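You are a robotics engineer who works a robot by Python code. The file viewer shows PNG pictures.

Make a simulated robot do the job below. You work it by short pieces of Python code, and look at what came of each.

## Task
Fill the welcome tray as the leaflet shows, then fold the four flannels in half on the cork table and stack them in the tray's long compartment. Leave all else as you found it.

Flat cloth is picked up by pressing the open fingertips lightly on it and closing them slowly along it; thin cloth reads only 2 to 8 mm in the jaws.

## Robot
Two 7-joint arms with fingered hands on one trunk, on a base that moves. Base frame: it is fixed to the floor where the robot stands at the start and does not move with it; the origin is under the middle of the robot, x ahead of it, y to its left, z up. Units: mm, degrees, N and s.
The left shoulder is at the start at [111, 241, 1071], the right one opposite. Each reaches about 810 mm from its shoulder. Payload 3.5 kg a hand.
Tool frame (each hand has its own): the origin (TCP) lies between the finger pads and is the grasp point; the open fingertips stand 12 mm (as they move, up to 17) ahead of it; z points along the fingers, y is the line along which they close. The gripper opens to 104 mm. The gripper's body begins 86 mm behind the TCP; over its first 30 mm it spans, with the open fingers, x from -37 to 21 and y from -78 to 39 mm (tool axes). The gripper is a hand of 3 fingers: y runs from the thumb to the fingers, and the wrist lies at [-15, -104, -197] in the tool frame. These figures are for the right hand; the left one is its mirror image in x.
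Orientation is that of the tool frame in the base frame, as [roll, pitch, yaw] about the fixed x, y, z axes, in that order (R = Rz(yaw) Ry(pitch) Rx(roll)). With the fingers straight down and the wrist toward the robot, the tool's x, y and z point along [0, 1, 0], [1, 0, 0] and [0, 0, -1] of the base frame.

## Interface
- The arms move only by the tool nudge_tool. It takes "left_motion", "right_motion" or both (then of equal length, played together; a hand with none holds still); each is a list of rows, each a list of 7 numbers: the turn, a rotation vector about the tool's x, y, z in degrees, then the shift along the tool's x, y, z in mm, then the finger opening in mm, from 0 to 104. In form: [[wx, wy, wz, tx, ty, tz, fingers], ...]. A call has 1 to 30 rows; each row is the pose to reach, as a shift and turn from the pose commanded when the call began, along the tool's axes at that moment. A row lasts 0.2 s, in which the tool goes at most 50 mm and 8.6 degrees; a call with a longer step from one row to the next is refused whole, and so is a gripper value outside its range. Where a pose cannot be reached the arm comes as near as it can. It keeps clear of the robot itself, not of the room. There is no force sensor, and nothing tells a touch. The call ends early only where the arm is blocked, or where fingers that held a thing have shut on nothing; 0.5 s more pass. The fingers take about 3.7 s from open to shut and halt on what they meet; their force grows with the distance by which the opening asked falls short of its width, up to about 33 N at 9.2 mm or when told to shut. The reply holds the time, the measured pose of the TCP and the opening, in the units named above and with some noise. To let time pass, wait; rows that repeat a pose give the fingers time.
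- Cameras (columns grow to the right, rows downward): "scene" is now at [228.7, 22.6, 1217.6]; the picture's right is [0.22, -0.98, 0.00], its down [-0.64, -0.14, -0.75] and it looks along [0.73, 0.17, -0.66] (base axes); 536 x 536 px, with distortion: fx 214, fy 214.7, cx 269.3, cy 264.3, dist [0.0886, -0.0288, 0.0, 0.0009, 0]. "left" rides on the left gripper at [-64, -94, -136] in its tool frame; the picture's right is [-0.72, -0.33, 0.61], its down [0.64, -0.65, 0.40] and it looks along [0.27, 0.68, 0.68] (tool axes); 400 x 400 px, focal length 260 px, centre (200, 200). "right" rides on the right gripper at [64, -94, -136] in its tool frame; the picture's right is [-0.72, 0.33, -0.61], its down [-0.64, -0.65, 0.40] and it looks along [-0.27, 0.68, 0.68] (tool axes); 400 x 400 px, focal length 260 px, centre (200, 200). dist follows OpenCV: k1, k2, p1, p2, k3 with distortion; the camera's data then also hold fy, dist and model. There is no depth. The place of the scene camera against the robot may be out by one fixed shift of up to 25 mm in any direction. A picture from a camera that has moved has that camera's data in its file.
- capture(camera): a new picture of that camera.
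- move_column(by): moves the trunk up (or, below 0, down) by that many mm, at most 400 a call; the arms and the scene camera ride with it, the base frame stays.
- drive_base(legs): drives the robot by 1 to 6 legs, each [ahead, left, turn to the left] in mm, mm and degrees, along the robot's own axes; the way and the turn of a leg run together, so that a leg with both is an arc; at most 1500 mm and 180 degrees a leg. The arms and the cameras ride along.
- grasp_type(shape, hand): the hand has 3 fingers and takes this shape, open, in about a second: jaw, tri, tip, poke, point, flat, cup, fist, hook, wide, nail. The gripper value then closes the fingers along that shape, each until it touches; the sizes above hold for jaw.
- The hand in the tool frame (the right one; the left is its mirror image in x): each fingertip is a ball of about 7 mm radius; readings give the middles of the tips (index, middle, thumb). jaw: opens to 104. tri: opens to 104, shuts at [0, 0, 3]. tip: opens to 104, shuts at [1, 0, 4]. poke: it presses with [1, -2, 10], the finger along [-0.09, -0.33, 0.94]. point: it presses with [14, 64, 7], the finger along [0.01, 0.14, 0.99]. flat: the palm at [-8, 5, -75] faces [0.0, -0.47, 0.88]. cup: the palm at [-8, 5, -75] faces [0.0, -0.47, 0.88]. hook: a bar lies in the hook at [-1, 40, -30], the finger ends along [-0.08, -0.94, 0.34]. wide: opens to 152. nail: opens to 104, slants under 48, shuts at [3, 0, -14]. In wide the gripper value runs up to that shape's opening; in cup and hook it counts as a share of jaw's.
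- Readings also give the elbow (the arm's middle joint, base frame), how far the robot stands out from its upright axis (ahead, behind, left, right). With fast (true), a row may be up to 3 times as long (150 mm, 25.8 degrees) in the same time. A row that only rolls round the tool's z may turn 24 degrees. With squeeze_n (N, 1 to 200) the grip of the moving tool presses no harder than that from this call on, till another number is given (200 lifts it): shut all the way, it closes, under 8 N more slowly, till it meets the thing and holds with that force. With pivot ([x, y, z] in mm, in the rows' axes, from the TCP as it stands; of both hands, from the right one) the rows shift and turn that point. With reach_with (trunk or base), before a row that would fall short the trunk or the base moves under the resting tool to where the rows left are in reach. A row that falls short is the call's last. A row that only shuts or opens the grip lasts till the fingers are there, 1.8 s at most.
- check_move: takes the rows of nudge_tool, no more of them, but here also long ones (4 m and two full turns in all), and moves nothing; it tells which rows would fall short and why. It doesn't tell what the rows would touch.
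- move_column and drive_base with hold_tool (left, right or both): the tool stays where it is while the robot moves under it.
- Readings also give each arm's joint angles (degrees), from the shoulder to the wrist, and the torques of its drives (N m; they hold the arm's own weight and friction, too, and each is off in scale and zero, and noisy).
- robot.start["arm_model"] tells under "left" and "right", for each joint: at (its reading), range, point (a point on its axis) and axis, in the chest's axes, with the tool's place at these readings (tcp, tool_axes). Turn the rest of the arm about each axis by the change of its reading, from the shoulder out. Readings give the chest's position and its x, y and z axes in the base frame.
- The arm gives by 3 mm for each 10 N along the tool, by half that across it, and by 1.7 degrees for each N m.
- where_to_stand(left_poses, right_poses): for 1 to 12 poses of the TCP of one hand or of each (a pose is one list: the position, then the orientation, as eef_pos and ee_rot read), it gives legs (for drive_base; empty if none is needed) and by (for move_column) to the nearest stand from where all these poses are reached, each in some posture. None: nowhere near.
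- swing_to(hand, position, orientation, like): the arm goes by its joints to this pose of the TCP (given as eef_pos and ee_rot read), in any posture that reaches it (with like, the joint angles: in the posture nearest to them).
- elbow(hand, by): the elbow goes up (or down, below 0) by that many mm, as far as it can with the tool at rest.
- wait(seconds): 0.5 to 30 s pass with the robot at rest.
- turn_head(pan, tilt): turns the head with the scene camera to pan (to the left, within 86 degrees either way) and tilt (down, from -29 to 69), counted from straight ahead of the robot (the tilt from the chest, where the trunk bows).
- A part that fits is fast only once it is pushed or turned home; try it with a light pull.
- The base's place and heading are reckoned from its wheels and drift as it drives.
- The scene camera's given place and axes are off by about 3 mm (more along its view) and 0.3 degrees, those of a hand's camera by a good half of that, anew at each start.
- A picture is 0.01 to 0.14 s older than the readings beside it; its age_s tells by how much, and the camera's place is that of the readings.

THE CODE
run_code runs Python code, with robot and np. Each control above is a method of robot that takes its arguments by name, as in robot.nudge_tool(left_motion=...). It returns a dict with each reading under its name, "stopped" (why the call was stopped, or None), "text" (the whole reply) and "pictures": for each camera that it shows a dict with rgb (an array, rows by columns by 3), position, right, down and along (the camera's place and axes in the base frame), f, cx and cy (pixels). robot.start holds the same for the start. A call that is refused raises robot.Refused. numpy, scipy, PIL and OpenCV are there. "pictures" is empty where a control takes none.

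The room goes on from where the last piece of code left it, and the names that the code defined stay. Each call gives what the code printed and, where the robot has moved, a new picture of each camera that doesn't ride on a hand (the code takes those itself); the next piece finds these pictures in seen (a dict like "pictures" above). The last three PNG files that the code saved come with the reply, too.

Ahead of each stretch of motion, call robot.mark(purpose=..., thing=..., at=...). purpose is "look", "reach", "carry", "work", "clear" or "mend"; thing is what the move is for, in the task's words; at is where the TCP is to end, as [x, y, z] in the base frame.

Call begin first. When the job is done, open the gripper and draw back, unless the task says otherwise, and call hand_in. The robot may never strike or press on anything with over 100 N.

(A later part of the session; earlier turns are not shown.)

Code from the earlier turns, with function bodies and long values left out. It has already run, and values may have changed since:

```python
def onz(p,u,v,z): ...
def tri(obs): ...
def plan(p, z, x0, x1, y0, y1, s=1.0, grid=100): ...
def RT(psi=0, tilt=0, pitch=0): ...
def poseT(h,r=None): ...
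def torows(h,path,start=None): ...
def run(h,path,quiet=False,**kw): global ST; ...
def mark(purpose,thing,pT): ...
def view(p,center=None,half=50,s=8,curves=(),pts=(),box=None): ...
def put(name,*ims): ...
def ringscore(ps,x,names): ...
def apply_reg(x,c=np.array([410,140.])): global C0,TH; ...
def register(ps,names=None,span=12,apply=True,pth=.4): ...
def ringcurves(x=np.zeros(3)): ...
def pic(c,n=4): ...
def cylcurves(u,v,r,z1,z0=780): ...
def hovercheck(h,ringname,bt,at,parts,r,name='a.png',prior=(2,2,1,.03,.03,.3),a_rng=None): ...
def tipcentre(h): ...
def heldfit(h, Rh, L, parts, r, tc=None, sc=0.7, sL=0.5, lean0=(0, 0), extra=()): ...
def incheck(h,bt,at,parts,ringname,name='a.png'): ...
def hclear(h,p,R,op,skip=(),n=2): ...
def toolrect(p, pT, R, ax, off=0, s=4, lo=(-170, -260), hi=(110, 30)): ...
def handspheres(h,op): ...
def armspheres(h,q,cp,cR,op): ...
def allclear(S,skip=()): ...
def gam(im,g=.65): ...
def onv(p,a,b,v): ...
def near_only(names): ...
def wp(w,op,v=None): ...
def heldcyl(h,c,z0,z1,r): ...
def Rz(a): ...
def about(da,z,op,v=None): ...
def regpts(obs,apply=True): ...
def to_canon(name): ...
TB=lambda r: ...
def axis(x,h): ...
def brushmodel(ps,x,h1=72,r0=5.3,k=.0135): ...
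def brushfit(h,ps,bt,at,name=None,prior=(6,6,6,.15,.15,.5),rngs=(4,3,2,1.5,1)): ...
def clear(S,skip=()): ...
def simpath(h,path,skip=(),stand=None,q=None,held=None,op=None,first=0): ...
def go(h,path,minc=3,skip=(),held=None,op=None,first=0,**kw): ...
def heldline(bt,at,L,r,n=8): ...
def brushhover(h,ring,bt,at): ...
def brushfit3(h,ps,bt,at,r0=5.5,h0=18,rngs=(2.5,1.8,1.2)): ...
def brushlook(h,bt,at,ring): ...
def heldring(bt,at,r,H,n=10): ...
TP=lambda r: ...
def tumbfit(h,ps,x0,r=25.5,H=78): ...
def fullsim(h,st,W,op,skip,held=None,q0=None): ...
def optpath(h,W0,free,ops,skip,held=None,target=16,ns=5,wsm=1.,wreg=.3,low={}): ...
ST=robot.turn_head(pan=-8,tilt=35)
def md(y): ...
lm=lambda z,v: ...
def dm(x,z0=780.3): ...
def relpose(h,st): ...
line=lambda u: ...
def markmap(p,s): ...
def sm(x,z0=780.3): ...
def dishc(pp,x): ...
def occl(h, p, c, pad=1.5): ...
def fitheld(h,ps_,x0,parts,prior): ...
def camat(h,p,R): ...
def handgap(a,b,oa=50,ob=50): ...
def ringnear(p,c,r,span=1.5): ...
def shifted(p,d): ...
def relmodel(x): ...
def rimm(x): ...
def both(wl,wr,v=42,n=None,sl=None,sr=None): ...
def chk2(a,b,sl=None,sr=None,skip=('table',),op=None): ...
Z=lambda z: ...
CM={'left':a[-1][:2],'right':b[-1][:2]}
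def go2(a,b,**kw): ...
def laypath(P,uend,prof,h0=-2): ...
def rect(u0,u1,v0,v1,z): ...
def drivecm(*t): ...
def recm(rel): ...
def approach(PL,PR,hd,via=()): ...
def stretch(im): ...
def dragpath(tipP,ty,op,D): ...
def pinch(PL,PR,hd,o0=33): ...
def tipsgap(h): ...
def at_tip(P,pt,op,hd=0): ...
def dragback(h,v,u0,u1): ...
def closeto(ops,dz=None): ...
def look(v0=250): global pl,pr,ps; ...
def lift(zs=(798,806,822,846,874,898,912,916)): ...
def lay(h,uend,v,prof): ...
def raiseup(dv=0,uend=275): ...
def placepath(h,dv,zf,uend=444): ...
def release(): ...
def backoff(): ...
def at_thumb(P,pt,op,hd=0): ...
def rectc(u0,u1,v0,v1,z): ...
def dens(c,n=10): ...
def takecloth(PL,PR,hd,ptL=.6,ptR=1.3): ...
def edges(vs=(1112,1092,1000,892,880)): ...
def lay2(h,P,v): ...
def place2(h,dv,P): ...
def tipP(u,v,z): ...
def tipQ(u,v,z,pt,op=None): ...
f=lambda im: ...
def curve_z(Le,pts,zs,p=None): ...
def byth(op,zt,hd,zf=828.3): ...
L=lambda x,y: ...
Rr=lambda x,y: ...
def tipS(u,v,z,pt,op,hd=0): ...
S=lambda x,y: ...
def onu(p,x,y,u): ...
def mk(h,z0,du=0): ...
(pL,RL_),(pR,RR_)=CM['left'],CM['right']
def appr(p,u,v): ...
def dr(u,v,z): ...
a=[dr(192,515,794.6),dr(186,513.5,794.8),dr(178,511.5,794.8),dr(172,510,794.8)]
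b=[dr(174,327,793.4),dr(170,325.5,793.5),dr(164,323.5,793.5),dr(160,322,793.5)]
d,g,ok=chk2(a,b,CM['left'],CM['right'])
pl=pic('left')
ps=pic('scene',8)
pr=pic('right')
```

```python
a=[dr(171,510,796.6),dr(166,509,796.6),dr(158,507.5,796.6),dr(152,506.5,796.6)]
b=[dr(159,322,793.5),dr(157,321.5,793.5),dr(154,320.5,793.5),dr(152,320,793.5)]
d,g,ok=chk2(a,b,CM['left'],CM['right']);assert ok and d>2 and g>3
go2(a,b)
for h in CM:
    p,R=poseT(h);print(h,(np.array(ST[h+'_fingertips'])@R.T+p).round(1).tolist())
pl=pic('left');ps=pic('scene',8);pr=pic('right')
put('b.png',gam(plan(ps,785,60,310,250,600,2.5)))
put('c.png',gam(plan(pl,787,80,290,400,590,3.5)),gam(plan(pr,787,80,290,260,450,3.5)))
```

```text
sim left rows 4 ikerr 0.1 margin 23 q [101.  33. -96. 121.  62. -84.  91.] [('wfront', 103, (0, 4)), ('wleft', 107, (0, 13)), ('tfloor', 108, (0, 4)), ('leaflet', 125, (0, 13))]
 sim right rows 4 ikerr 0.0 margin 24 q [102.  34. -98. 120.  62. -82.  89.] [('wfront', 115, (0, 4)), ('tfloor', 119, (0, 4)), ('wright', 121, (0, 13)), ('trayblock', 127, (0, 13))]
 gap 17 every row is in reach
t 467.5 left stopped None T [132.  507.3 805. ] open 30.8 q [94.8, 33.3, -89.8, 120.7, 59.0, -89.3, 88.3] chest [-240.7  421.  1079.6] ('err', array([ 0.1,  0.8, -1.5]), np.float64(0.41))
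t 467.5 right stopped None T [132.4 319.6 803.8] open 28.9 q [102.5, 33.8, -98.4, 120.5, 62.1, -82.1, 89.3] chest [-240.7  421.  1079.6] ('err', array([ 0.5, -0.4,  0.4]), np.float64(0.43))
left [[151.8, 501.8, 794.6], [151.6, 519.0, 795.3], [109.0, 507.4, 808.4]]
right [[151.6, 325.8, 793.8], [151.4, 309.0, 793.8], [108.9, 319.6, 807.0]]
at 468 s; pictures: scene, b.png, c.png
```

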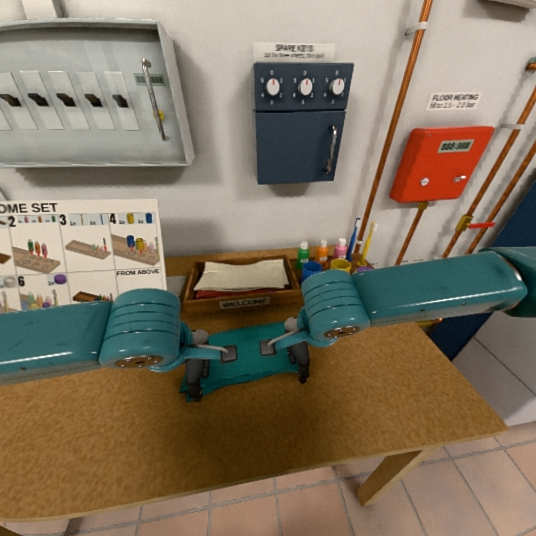

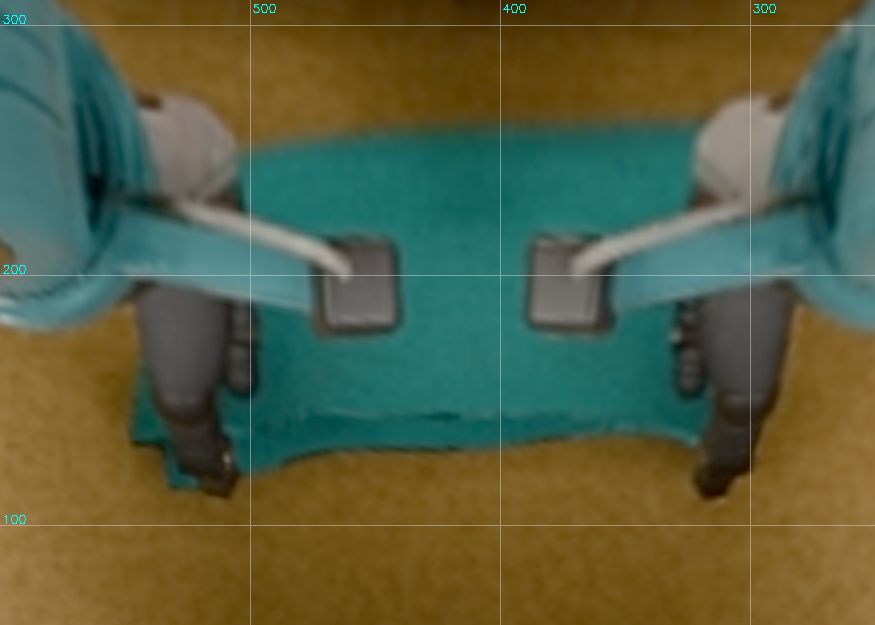

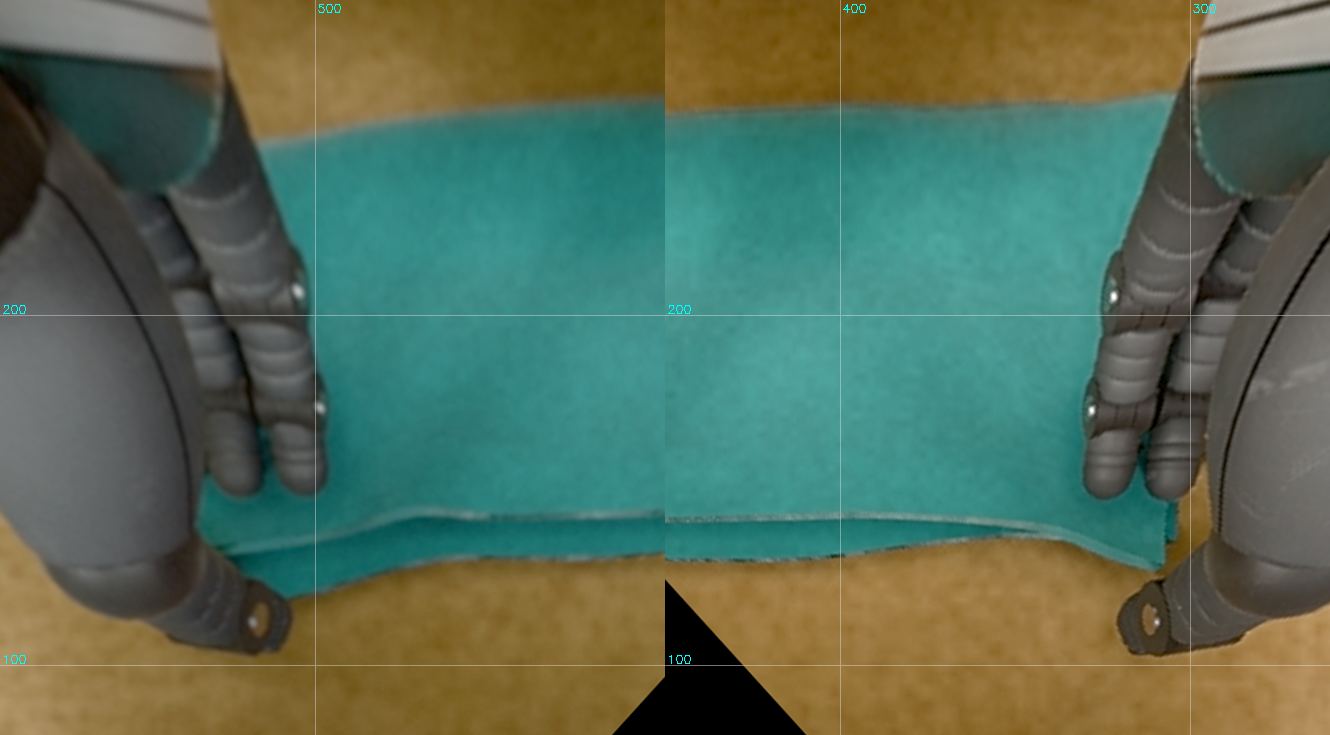

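```python
a=[dr(149,506,796.9),dr(142,505,796.9),dr(133,503.5,796.9),dr(124,502,796.7),dr(117,501,796.5),dr(114,500.5,796.5)]
b=[dr(151,320,793.7),dr(149,319.5,793.7),dr(146,319,793.7),dr(143,318.5,793.7),dr(140,318,793.7),dr(138,317.5,793.7)]
d,g,ok=chk2(a,b,CM['left'],CM['right']);assert ok and d>2 and g>3
go2(a,b)
for h in CM:
    p,R=poseT(h);print(h,(np.array(ST[h+'_fingertips'])@R.T+p).round(1).tolist())
pl=pic('left');ps=pic('scene',8);pr=pic('right')
put('b.png',gam(plan(ps,785,60,310,250,600,2.5)))
put('c.png',gam(plan(pl,787,70,280,400,590,3.5)),gam(plan(pr,787,70,280,260,450,3.5)))
```

```text
sim left rows 6 ikerr 0.1 margin 16 q [ 104.   32. -100.  128.   62.  -85.  100.] [('wfront', 125, (0, 4)), ('tfloor', 129, (0, 4)), ('wleft', 129, (0, 13)), ('leaflet', 145, (0, 13))]
 sim right rows 6 ikerr 0.1 margin 20 q [103.  35. -99. 124.  62. -83.  91.] [('wfront', 123, (0, 4)), ('tfloor', 127, (0, 4)), ('wright', 128, (0, 13)), ('trayblock', 134, (0, 13))]
 gap 16 every row is in reach
t 469.2 left stopped None T [ 93.  501.1 804.6] open 30.8 q [94.0, 32.5, -90.9, 127.9, 57.9, -92.7, 95.6] chest [-241.5  421.  1081.3] ('err', array([-1. ,  0.6, -1.8]), np.float64(0.41))
t 469.2 right stopped None T [118.  317.4 803.7] open 28.5 q [101.9, 34.7, -98.7, 123.5, 61.3, -83.1, 91.4] chest [-241.5  421.  1081.3] ('err', array([-0. , -0.1,  0.1]), np.float64(0.37))
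left [[112.8, 495.6, 794.2], [112.6, 512.8, 794.9], [69.9, 501.2, 808.0]]
right [[136.4, 323.3, 793.8], [138.3, 307.7, 794.3], [94.4, 317.3, 806.9]]
at 469 s; pictures: scene, b.png, c.png
```

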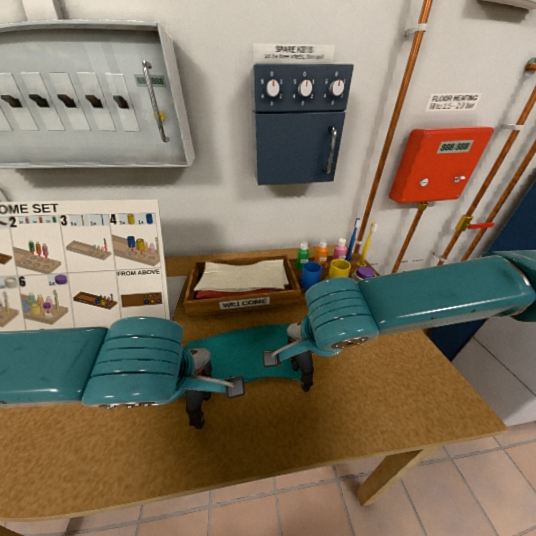

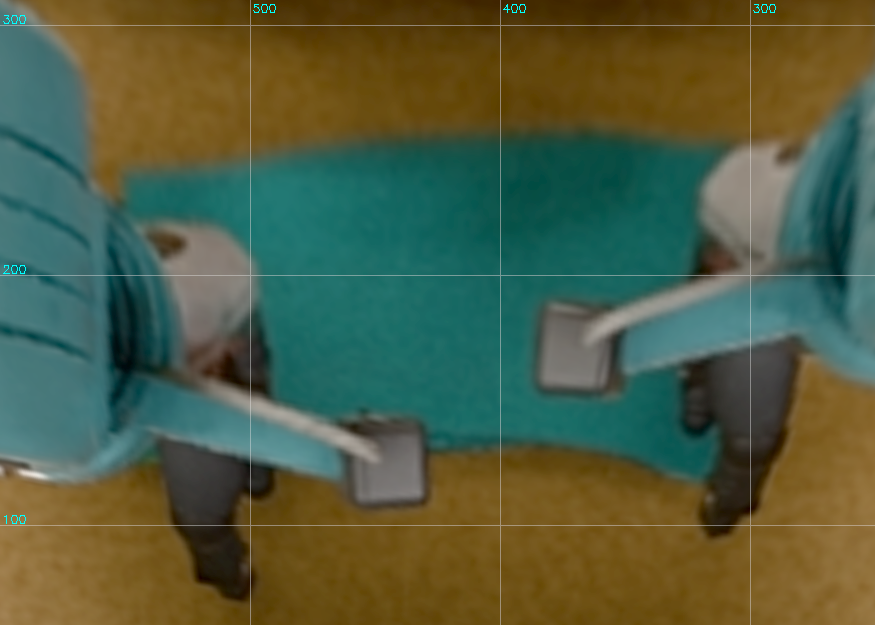

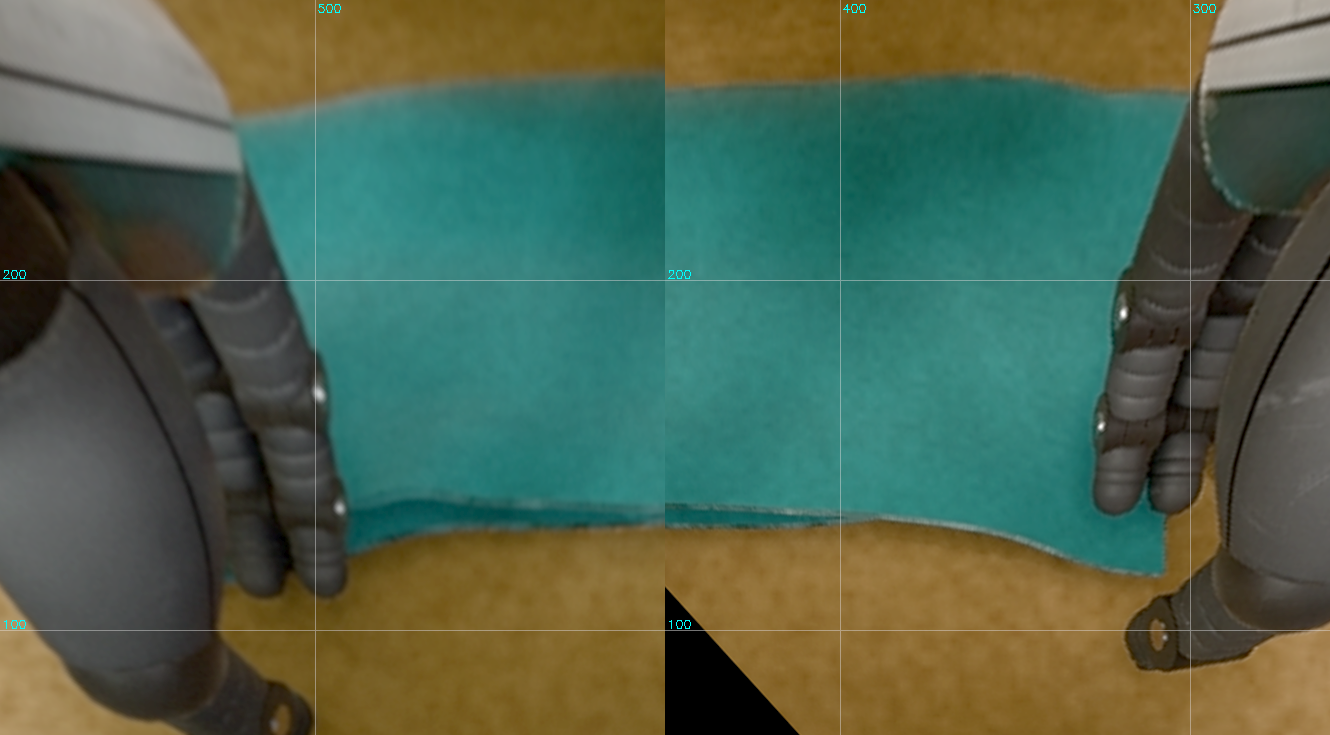

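```python
a=[dr(115,501,805),dr(128,505,813),dr(146,510,811),dr(154,512,802),dr(155,512,795.8)]
a+=[dr(152,511.5,795.7),dr(145,510.5,795.7),dr(137,509.5,795.7)]
d=simpath('left',a,skip=('table',));print(min(handgap(x,CM['right']) for x in a))
t=robot.check_move(left_motion=torows('left',a,CM['left']))['text'];print(t[:30]);assert 'every row is in reach' in t,t
run('left',a,start=CM['left']);CM['left']=a[-1][:2];print(ST['stopped'])
p,R=poseT('left');print((np.array(ST['left_fingertips'])@R.T+p).round(1).tolist())
pl=pic('left');ps=pic('scene',8)
put('b.png',gam(plan(ps,785,60,310,250,600,2.5)),gam(plan(pl,787,70,280,400,590,3.5)))
```

```text
sim left rows 8 ikerr 0.1 margin 16 q [103.  34. -99. 124.  62. -83.  94.] [('wfront', 119, (4, 4)), ('wleft', 122, (4, 13)), ('tfloor', 123, (4, 4)), ('leaflet', 137, (4, 13))]
19.130516111022644
every row is in reach
left fin
t 471.3 left stopped None T [116.6 510.  804.4] open 30.9 q [94.6, 34.1, -90.6, 124.1, 58.4, -90.1, 90.8] chest [-241.3  420.9 1080.9] ('err', array([-0.4,  0.5, -1.2]), np.float64(0.51))
None
[[138.1, 503.6, 794.9], [136.8, 519.7, 794.3], [93.5, 510.1, 807.7]]
at 471 s; pictures: scene, b.png
```

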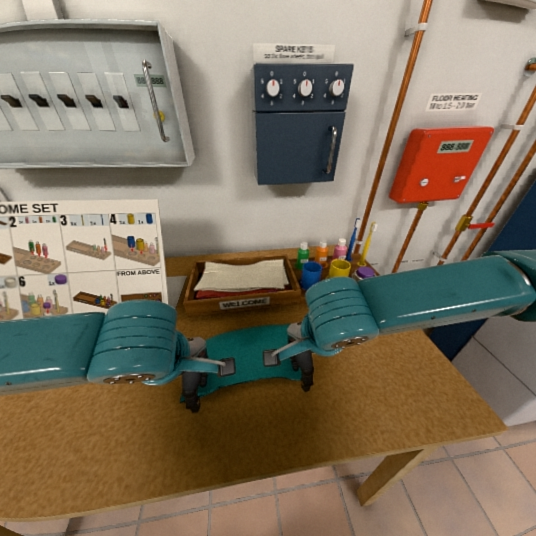

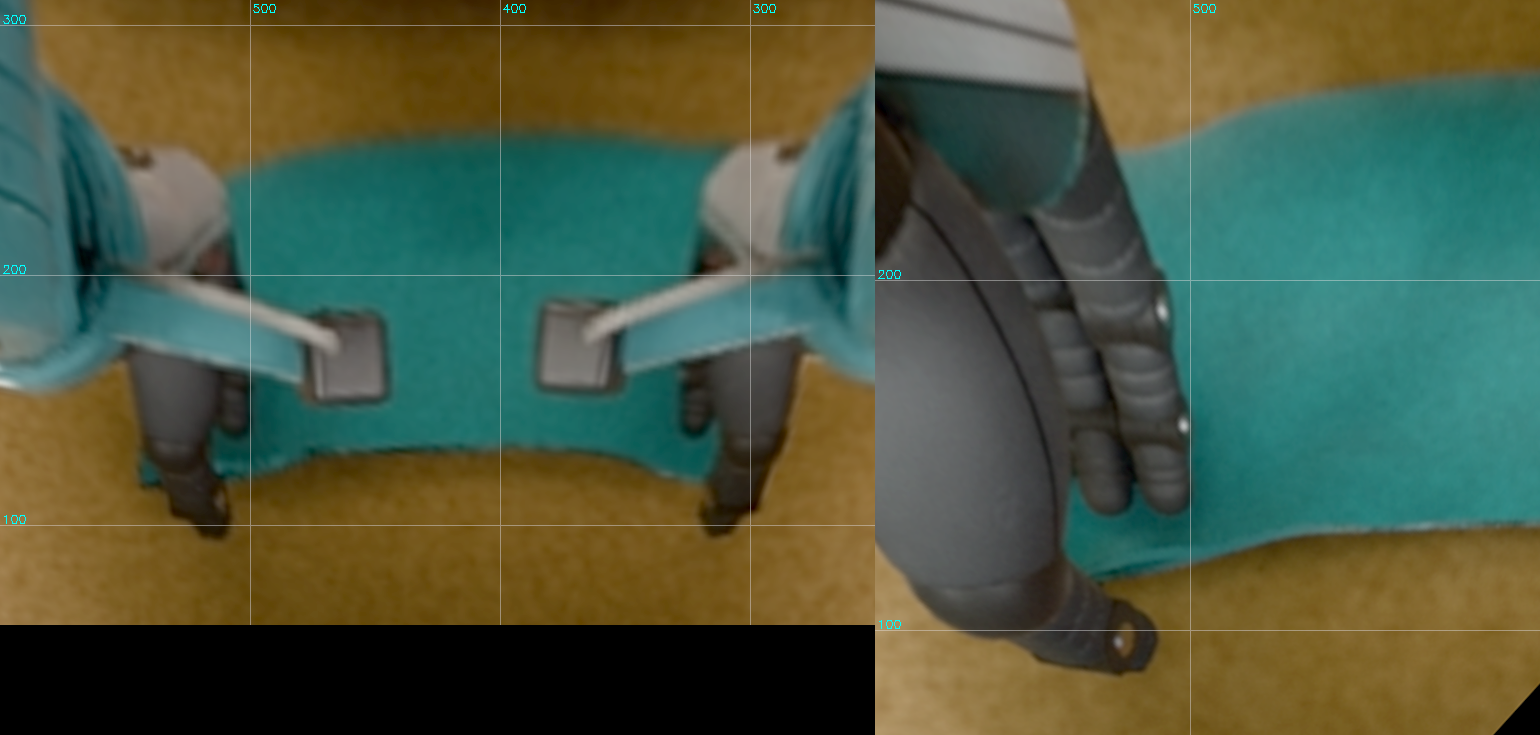

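```python
a=[dr(134,509,795.5),dr(127,508,795.4),dr(120,507,795.2),dr(116,506.5,795.1)]
run('left',a,start=CM['left']);CM['left']=a[-1][:2];print(ST['stopped'])
p,R=poseT('left');print((np.array(ST['left_fingertips'])@R.T+p).round(1).tolist())
pl=pic('left');ps=pic('scene',8)
put('b.png',gam(plan(ps,785,60,310,250,600,2.5)),gam(plan(pl,787,70,280,400,590,3.5)))
```

```text
t 472.6 left stopped None T [ 95.4 507.2 803.1] open 29.8 q [93.8, 33.7, -90.9, 128.1, 57.6, -92.2, 94.6] chest [-241.4  420.9 1080.9] ('err', array([-0.5,  0.7, -1.9]), np.float64(0.46))
None
[[115.0, 500.9, 793.2], [115.7, 517.5, 793.4], [72.4, 507.3, 806.5]]
at 473 s; pictures: scene, b.png
```

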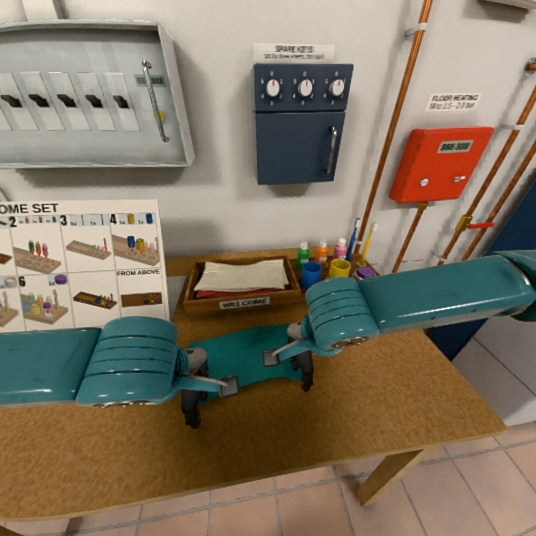

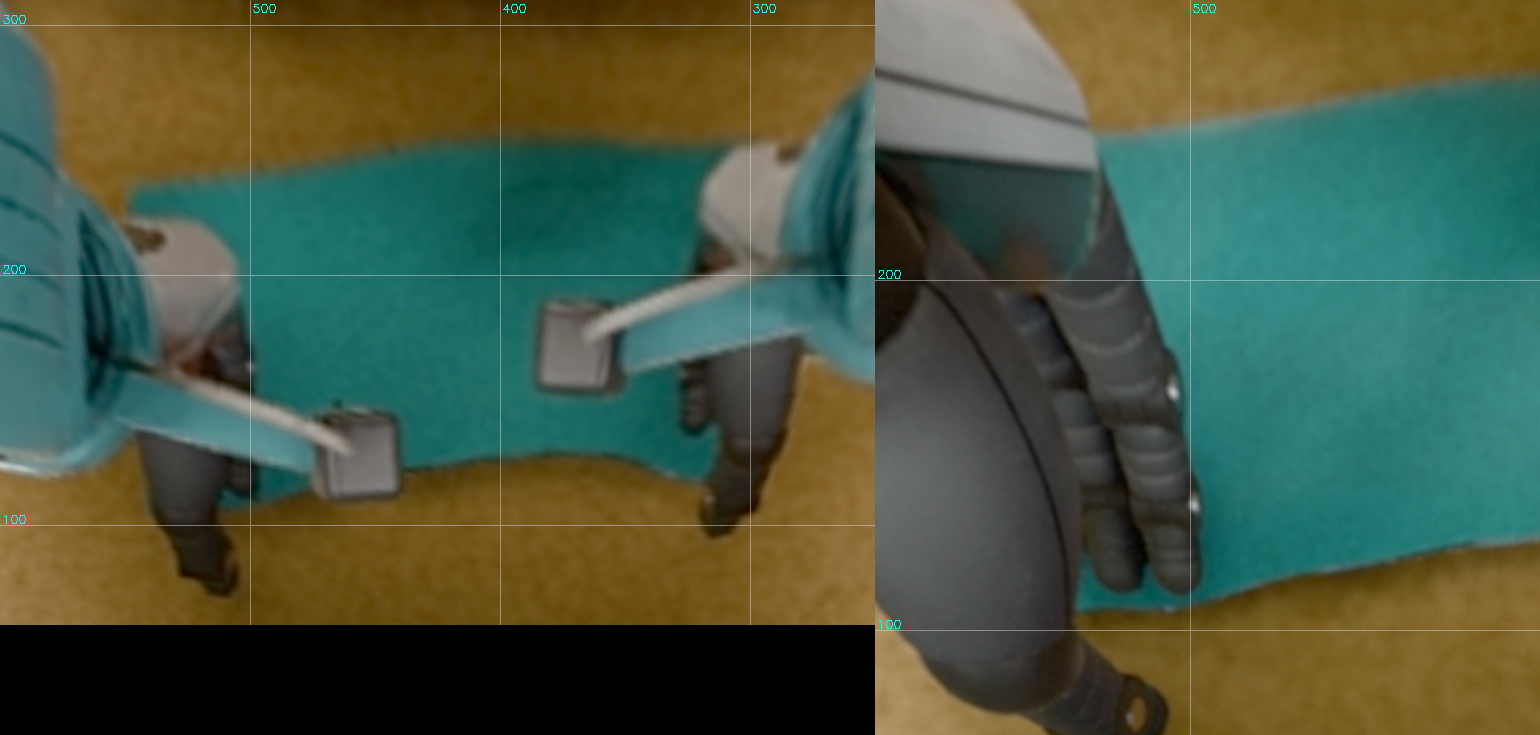

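```python
mark('reach','teal flannel',(234,325,796))
(pL,RL_),(pR,RR_)=CM['left'],CM['right']
wl=[(pL+[0,0,14],RL_,30,12),(np.array([165,514,838.]),RT(0,0,-8),32,34),(np.array([222,521,826.]),RT(0,0,0),34,26)]
wr=[(pR+[0,0,14],RR_,30,12),(np.array([182,321,838.]),RT(0,0,-8),32,34),(np.array([233,325,826.]),RT(0,0,0),34,26)]
a,b=both(wl,wr,sl=CM['left'],sr=CM['right'])
d,g,ok=chk2(a,b,CM['left'],CM['right']);assert ok and d>2 and g>3
go2(a,b)
pl=pic('left');ps=pic('scene',8);pr=pic('right')
put('a.png',gam(view(pl,box=(100,100,400,400),s=2.66)),gam(view(pr,box=(0,100,300,400),s=2.66)))
put('b.png',gam(plan(ps,786,60,310,250,600,2.5)))
put('c.png',gam(plan(pl,795,90,300,400,590,3.5)),gam(plan(pr,795,90,300,260,450,3.5)))
```

```text
sim left rows 8 ikerr 0.1 margin 15 q [102.  34. -97. 115.  47. -79.  87.] [('wfront', 45, (7, 4)), ('wleft', 48, (7, 13)), ('tfloor', 64, (7, 2)), ('leaflet', 84, (7, 13))]
 sim right rows 8 ikerr 0.1 margin 20 q [102.  31. -97. 110.  48. -78.  85.] [('wfront', 35, (7, 4)), ('wright', 52, (7, 13)), ('tfloor', 55, (7, 1)), ('trayblock', 66, (7, 11))]
 gap 23 every row is in reach
t 474.8 left stopped None T [221.7 521.1 824.5] open 32.5 q [97.0, 34.6, -91.6, 114.6, 45.0, -82.7, 84.2] chest [-240.9  420.9 1079.8] ('err', array([-0.3,  0.1, -1.5]), np.float64(0.44))
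t 474.8 right stopped None T [232.8 324.8 826.3] open 32.5 q [104.1, 30.7, -99.4, 110.2, 48.7, -76.7, 86.7] chest [-240.9  420.9 1079.8] ('err', array([-0.2, -0.2,  0.3]), np.float64(0.4))
box (100, 100, 400, 400) s 2.66
box (0, 100, 300, 400) s 2.66
at 475 s; pictures: scene, a.png, b.png, c.png
```

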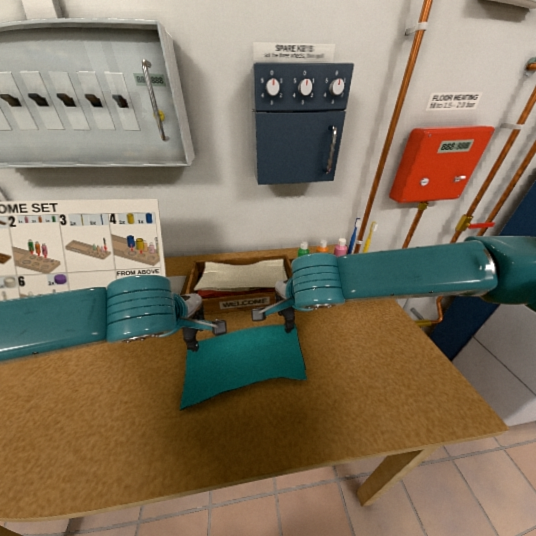

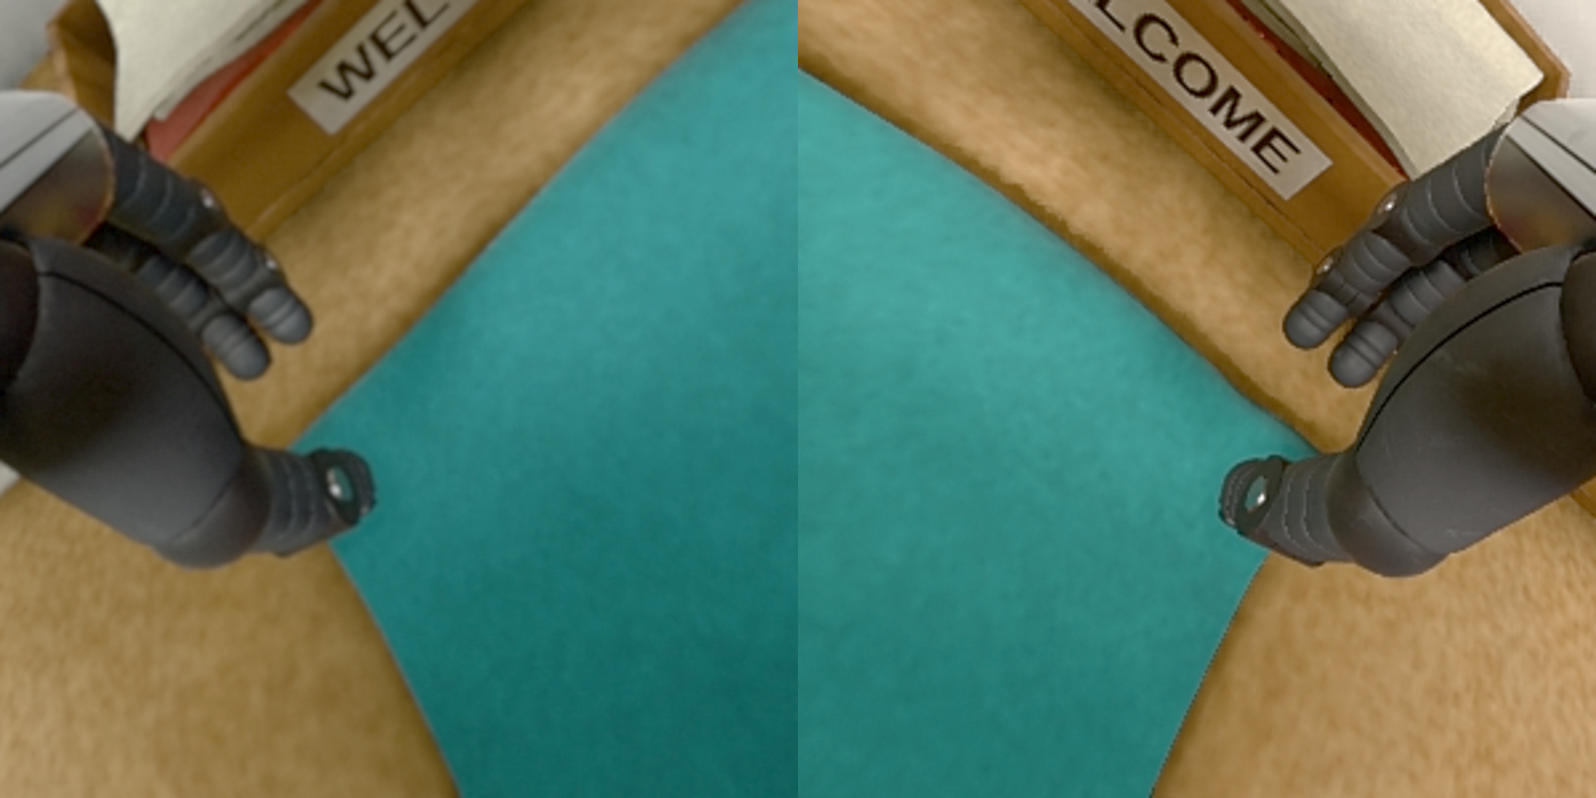

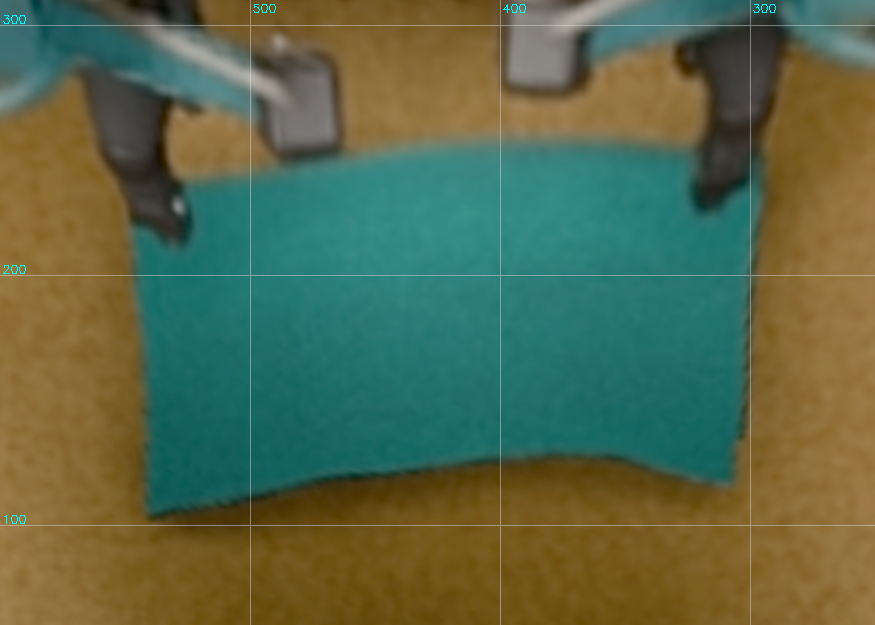

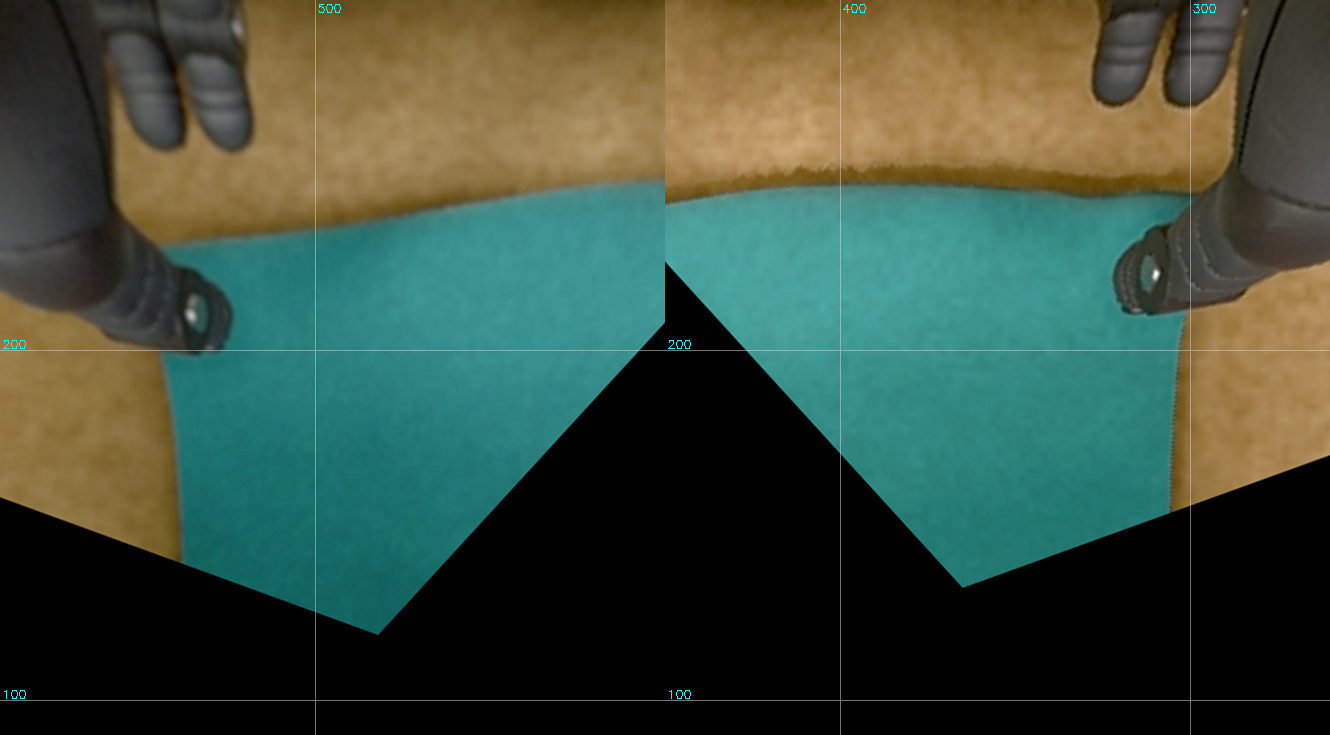

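```python
a=[at_tip([244.5,522,z],-5,31,3) for z in (812,800,794,792.3)];b=[at_tip([255,325,z],-5,31,0) for z in (812,799,792.5,790.5)]
d,g,ok=chk2(a,b,CM['left'],CM['right']);assert ok and d>2 and g>3
go2(a,b)
for h in CM:
    p,R=poseT(h);print(h,(np.array(ST[h+'_fingertips'])@R.T+p).round(1).tolist())
(pL,RL_),(pR,RR_)=CM['left'],CM['right']
ops=[27,23,19,15,10,0,0];du=[-1,-2.5,-4,-5.5,-7,-8,-8]
go2([(pL+[x,0,0],RL_,o) for o,x in zip(ops,du)],[(pR+[x,0,0],RR_,o) for o,x in zip(ops,du)],squeeze_n=25)
for h in CM:
    p,R=poseT(h);print(h,(np.array(ST[h+'_fingertips'])@R.T+p).round(1).tolist(),tipsgap(h))
pl=pic('left');ps=pic('scene',8);pr=pic('right')
put('a.png',gam(view(pl,box=(100,100,400,400),s=2.66)),gam(view(pr,box=(0,100,300,400),s=2.66)))
put('b.png',gam(plan(ps,786,60,310,250,600,2.5)))
```

```text
sim left rows 4 ikerr 0.0 margin 32 q [ 96.  33. -93. 109.  49. -81.  85.] [('wfront', 36, (2, 4)), ('wleft', 40, (2, 13)), ('tfloor', 47, (3, 4)), ('leaflet', 71, (3, 13))]
 sim right rows 4 ikerr 0.0 margin 38 q [ 98.  30. -95. 105.  50. -76.  81.] [('wfront', 25, (2, 4)), ('tfloor', 38, (3, 3)), ('wright', 45, (2, 13)), ('trayblock', 53, (3, 13))]
 gap 22 every row is in reach
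t 476.2 left stopped None T [221.7 521.4 796.9] open 31.3 q [95.0, 32.8, -92.6, 109.6, 47.5, -81.6, 84.7] chest [-241.   421.  1080.3] ('err', array([-0.7,  0.5, -1.3]), np.float64(0.43))
t 476.2 right stopped None T [232.9 324.7 796.9] open 30.8 q [101.0, 29.5, -99.4, 104.9, 51.8, -74.0, 83.1] chest [-241.   421.  1080.3] ('err', array([-0.1, -0.3,  0.5]), np.float64(0.3))
left [[243.6, 516.5, 790.2], [244.1, 533.4, 791.1], [198.6, 520.1, 795.5]]
right [[255.5, 330.6, 790.9], [255.5, 313.8, 790.7], [209.0, 325.0, 796.4]]
t 478.1 left stopped None T [213.9 521.1 797.6] open 8.8 q [94.9, 33.2, -92.8, 111.4, 47.2, -82.3, 85.9] chest [-241.3  421.1 1080.4] ('err', array([-0.6,  0.3, -0.6]), np.float64(0.48))
t 478.1 right stopped None T [225.6 325.6 799.6] open 10.7 q [101.0, 30.0, -99.3, 106.9, 51.2, -75.0, 84.3] chest [-241.3  421.1 1080.4] ('err', array([0.7, 0.6, 3.2]), np.float64(0.41))
left [[223.0, 516.1, 794.3], [222.2, 531.3, 795.3], [208.2, 519.5, 798.3]] [15.7 18.5]
right [[234.7, 334.5, 796.2], [235.1, 315.0, 796.3], [219.8, 329.1, 799.8]] [16.2 21.1]
box (100, 100, 400, 400) s 2.66
box (0, 100, 300, 400) s 2.66
at 478 s; pictures: scene, a.png, b.png
```

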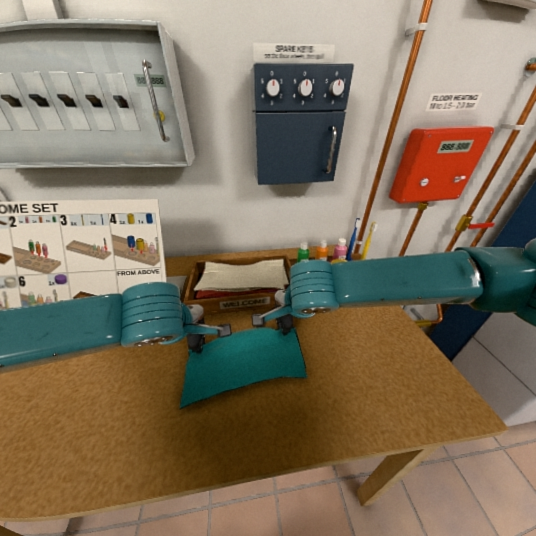

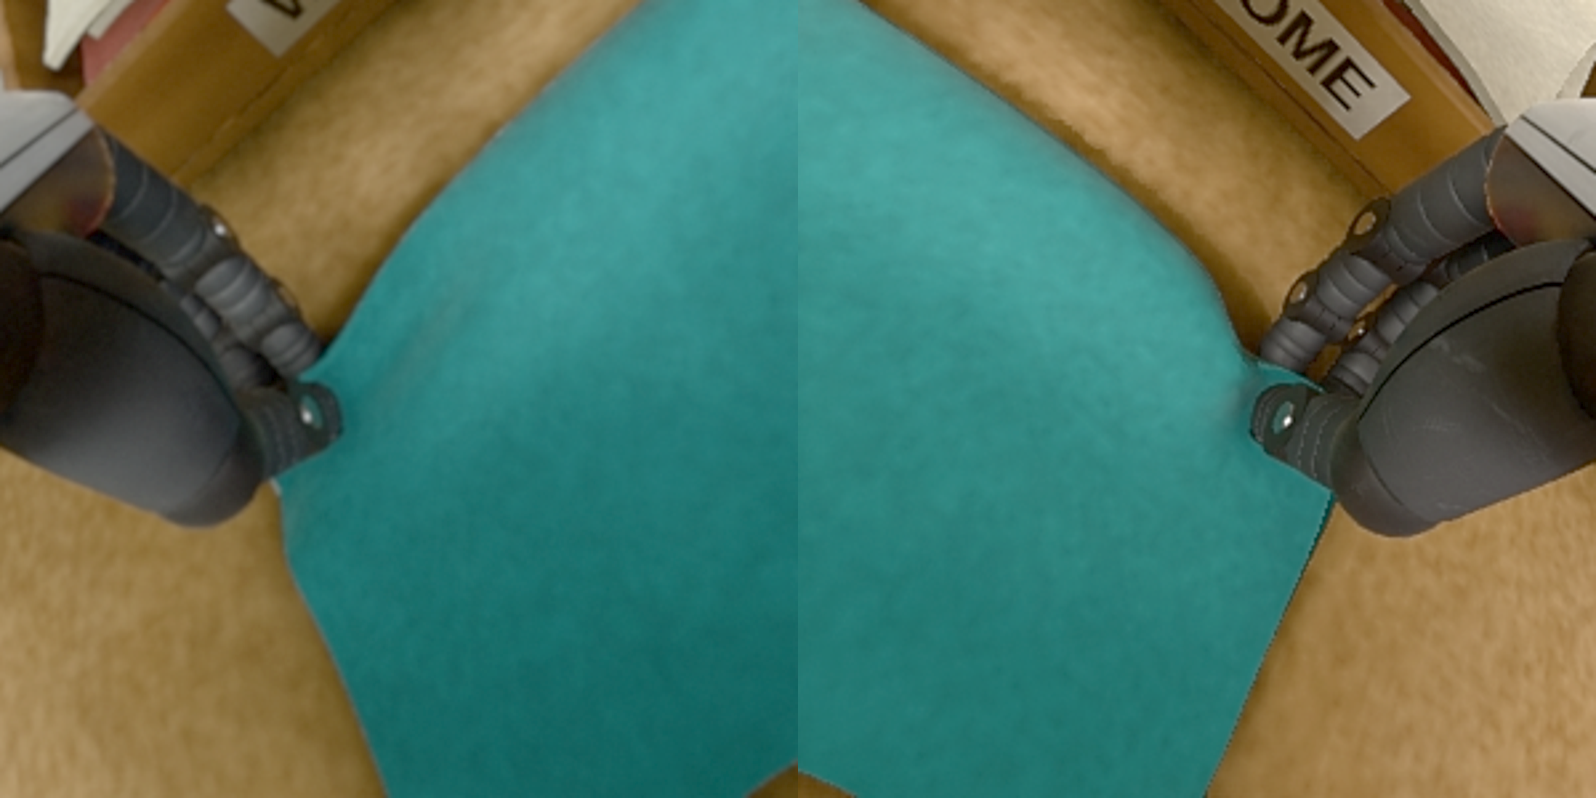

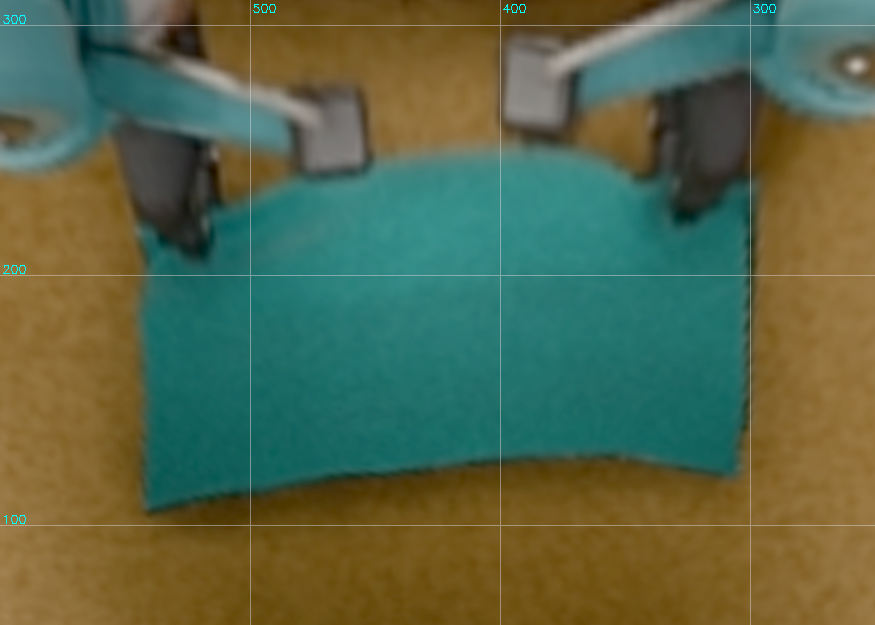

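```python
mark('carry','teal flannel',(250,316,945))
(pL,RL_),(pR,RR_)=CM['left'],CM['right']
wl=[(np.array([211,520,822.]),RT(2,0,-3),0,14),(np.array([205,518,885.]),RT(1,0,0),0,26),(np.array([222,513,936.]),RT(0,0,2),0,28),(np.array([250,510,946.]),RT(0,0,2),0,24)]
wr=[(np.array([221,325,821.]),RT(0,0,-3),0,14),(np.array([212,323,884.]),RT(0,0,0),0,26),(np.array([225,319,935.]),RT(0,0,2),0,28),(np.array([250,316,945.]),RT(0,0,2),0,24)]
a,b=both(wl,wr,sl=CM['left'],sr=CM['right'])
d,g,ok=chk2(a,b,CM['left'],CM['right'],op=8);assert ok and d>5 and g>5
go2(a,b);print(tipsgap('left'),tipsgap('right'))
pl=pic('left');ps=pic('scene',8);pr=pic('right')
put('a.png',gam(view(pl,box=(0,0,400,400),s=2)),gam(view(pr,box=(0,0,400,400),s=2)))
put('b.png',gam(view(ps,box=(150,200,350,360),s=5)))
```

```text
sim left rows 9 ikerr 0.1 margin 25 q [117.  31. -93. 108.  63. -82.  80.] [('wfront', 51, (0, 4)), ('wleft', 55, (0, 13)), ('tfloor', 64, (0, 4)), ('leaflet', 84, (0, 13))]
 sim right rows 9 ikerr 0.0 margin 28 q [116.  32. -92. 108.  63. -81.  77.] [('wfront', 41, (0, 4)), ('tfloor', 54, (0, 4)), ('wright', 56, (0, 13)), ('trayblock', 65, (0, 13))]
 gap 22 every row is in reach
t 480.6 left stopped None T [248.7 509.9 945.1] open 0.0 q [108.8, 31.1, -83.4, 108.5, 57.9, -88.9, 76.4] chest [-241.2  420.9 1080.8] ('err', array([-1.3, -0.1, -0.9]), np.float64(0.61))
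t 480.6 right stopped None T [249.7 315.8 944.9] open 7.2 q [115.3, 32.2, -91.3, 108.0, 62.0, -82.0, 77.4] chest [-241.2  420.9 1080.8] ('err', array([-0.3, -0.2, -0.1]), np.float64(0.3))
[14.2 15. ] [16.2 19.1]
box (0, 0, 400, 400) s 2
box (0, 0, 400, 400) s 2
box (150, 200, 350, 360) s 5
at 483 s; pictures: scene, a.png, b.png
```

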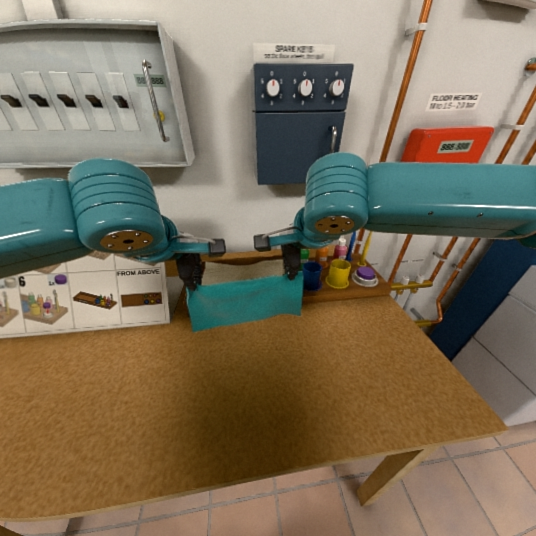

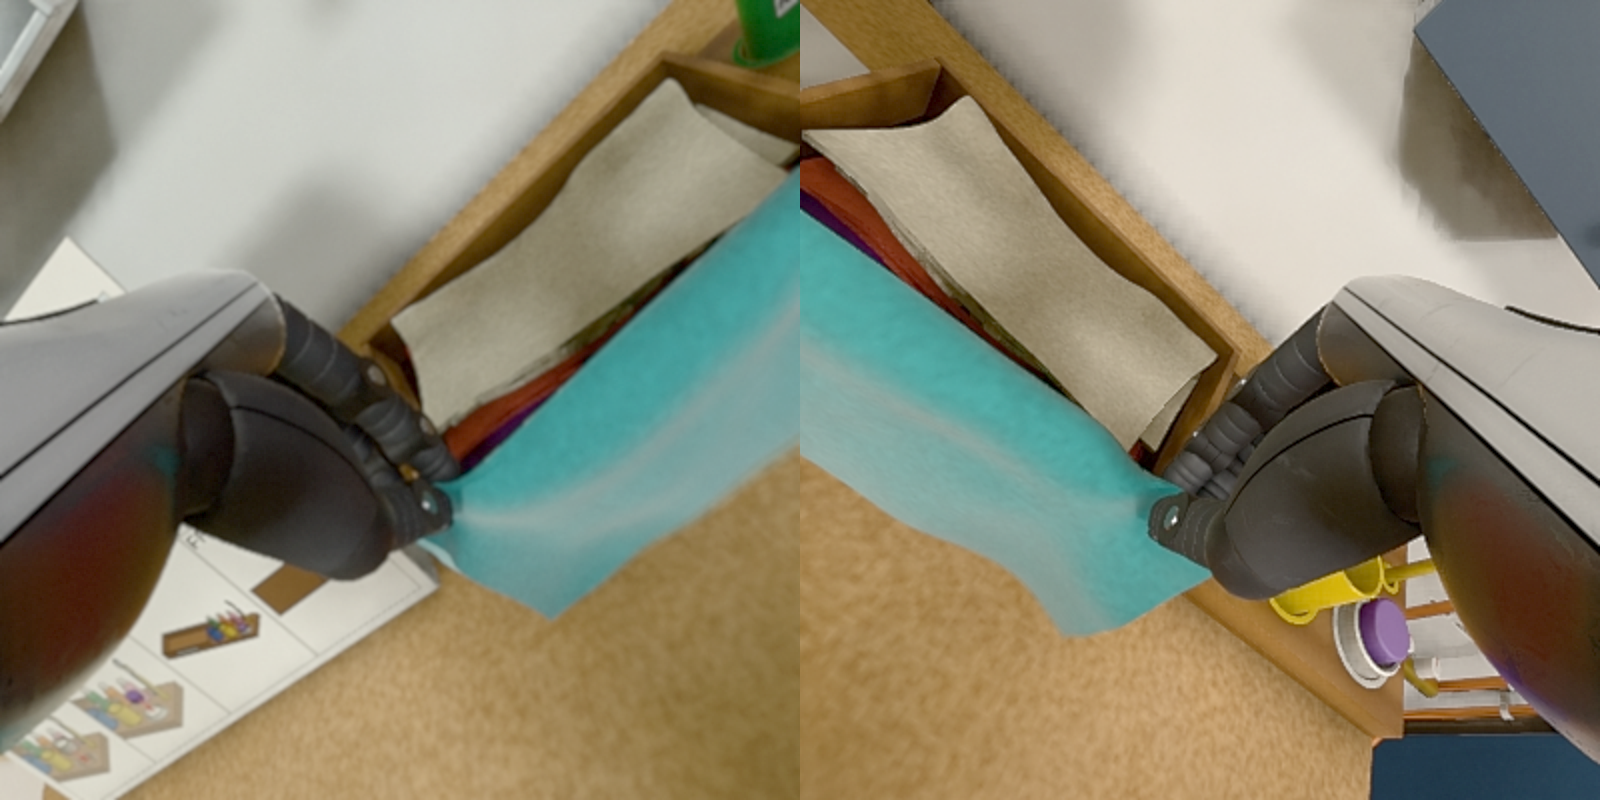

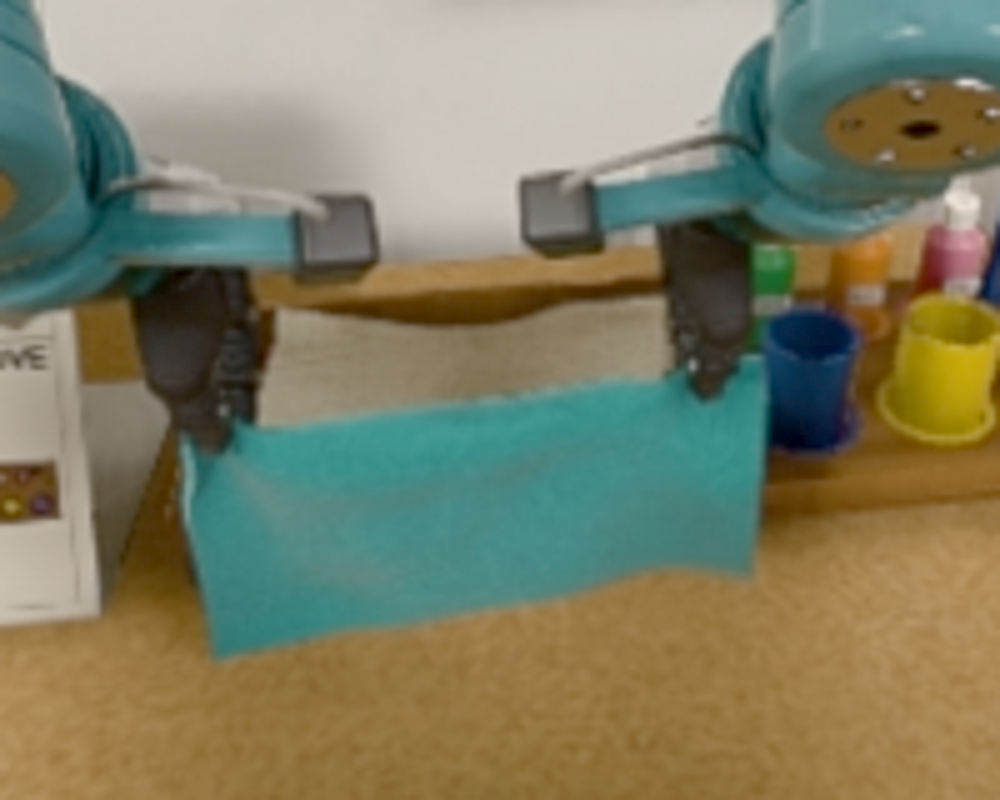

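```python
S=lambda x,y:(ps,150+x/5,200+y/5)
print('near L',tri([(pl,552/2,620/2),S(215,660)]))
print('near R',tri([(pr,(1066-800)/2,637/2),S(753,578)]))
print('cream FL',onz(pr,(805-800)/2,133/2,824),'FR top',onz(pr,(1128-800)/2,452/2,820),'FR bot',onz(pr,(1156-800)/2,452/2,816))
print('cream BL',tri([(pl,392/2,322/2),(pr,(967-800)/2,96/2)]),'BR',tri([(pl,671/2,79/2),(pr,(1217-800)/2,360/2)]))
put('a.png',gam(plan(pl,820,320,510,250,570,4)))
put('b.png',gam(plan(pr,820,320,510,250,570,4)))
```

```text
near L (array([236.3, 531.3, 821.4]), [0.0, 0.0])
near R (array([233.6, 288.2, 832.2]), [0.3, 0.3])
cream FL [375. 546. 824.] FR top [349.  301.9 820. ] FR bot [366.8 283.6 816. ]
cream BL (array([468.4, 521.2, 847.6]), [0.5, 0.5]) BR (array([467.7, 278.3, 831.6]), [1.7, 1.7])
at 483 s; pictures: a.png, b.png
```

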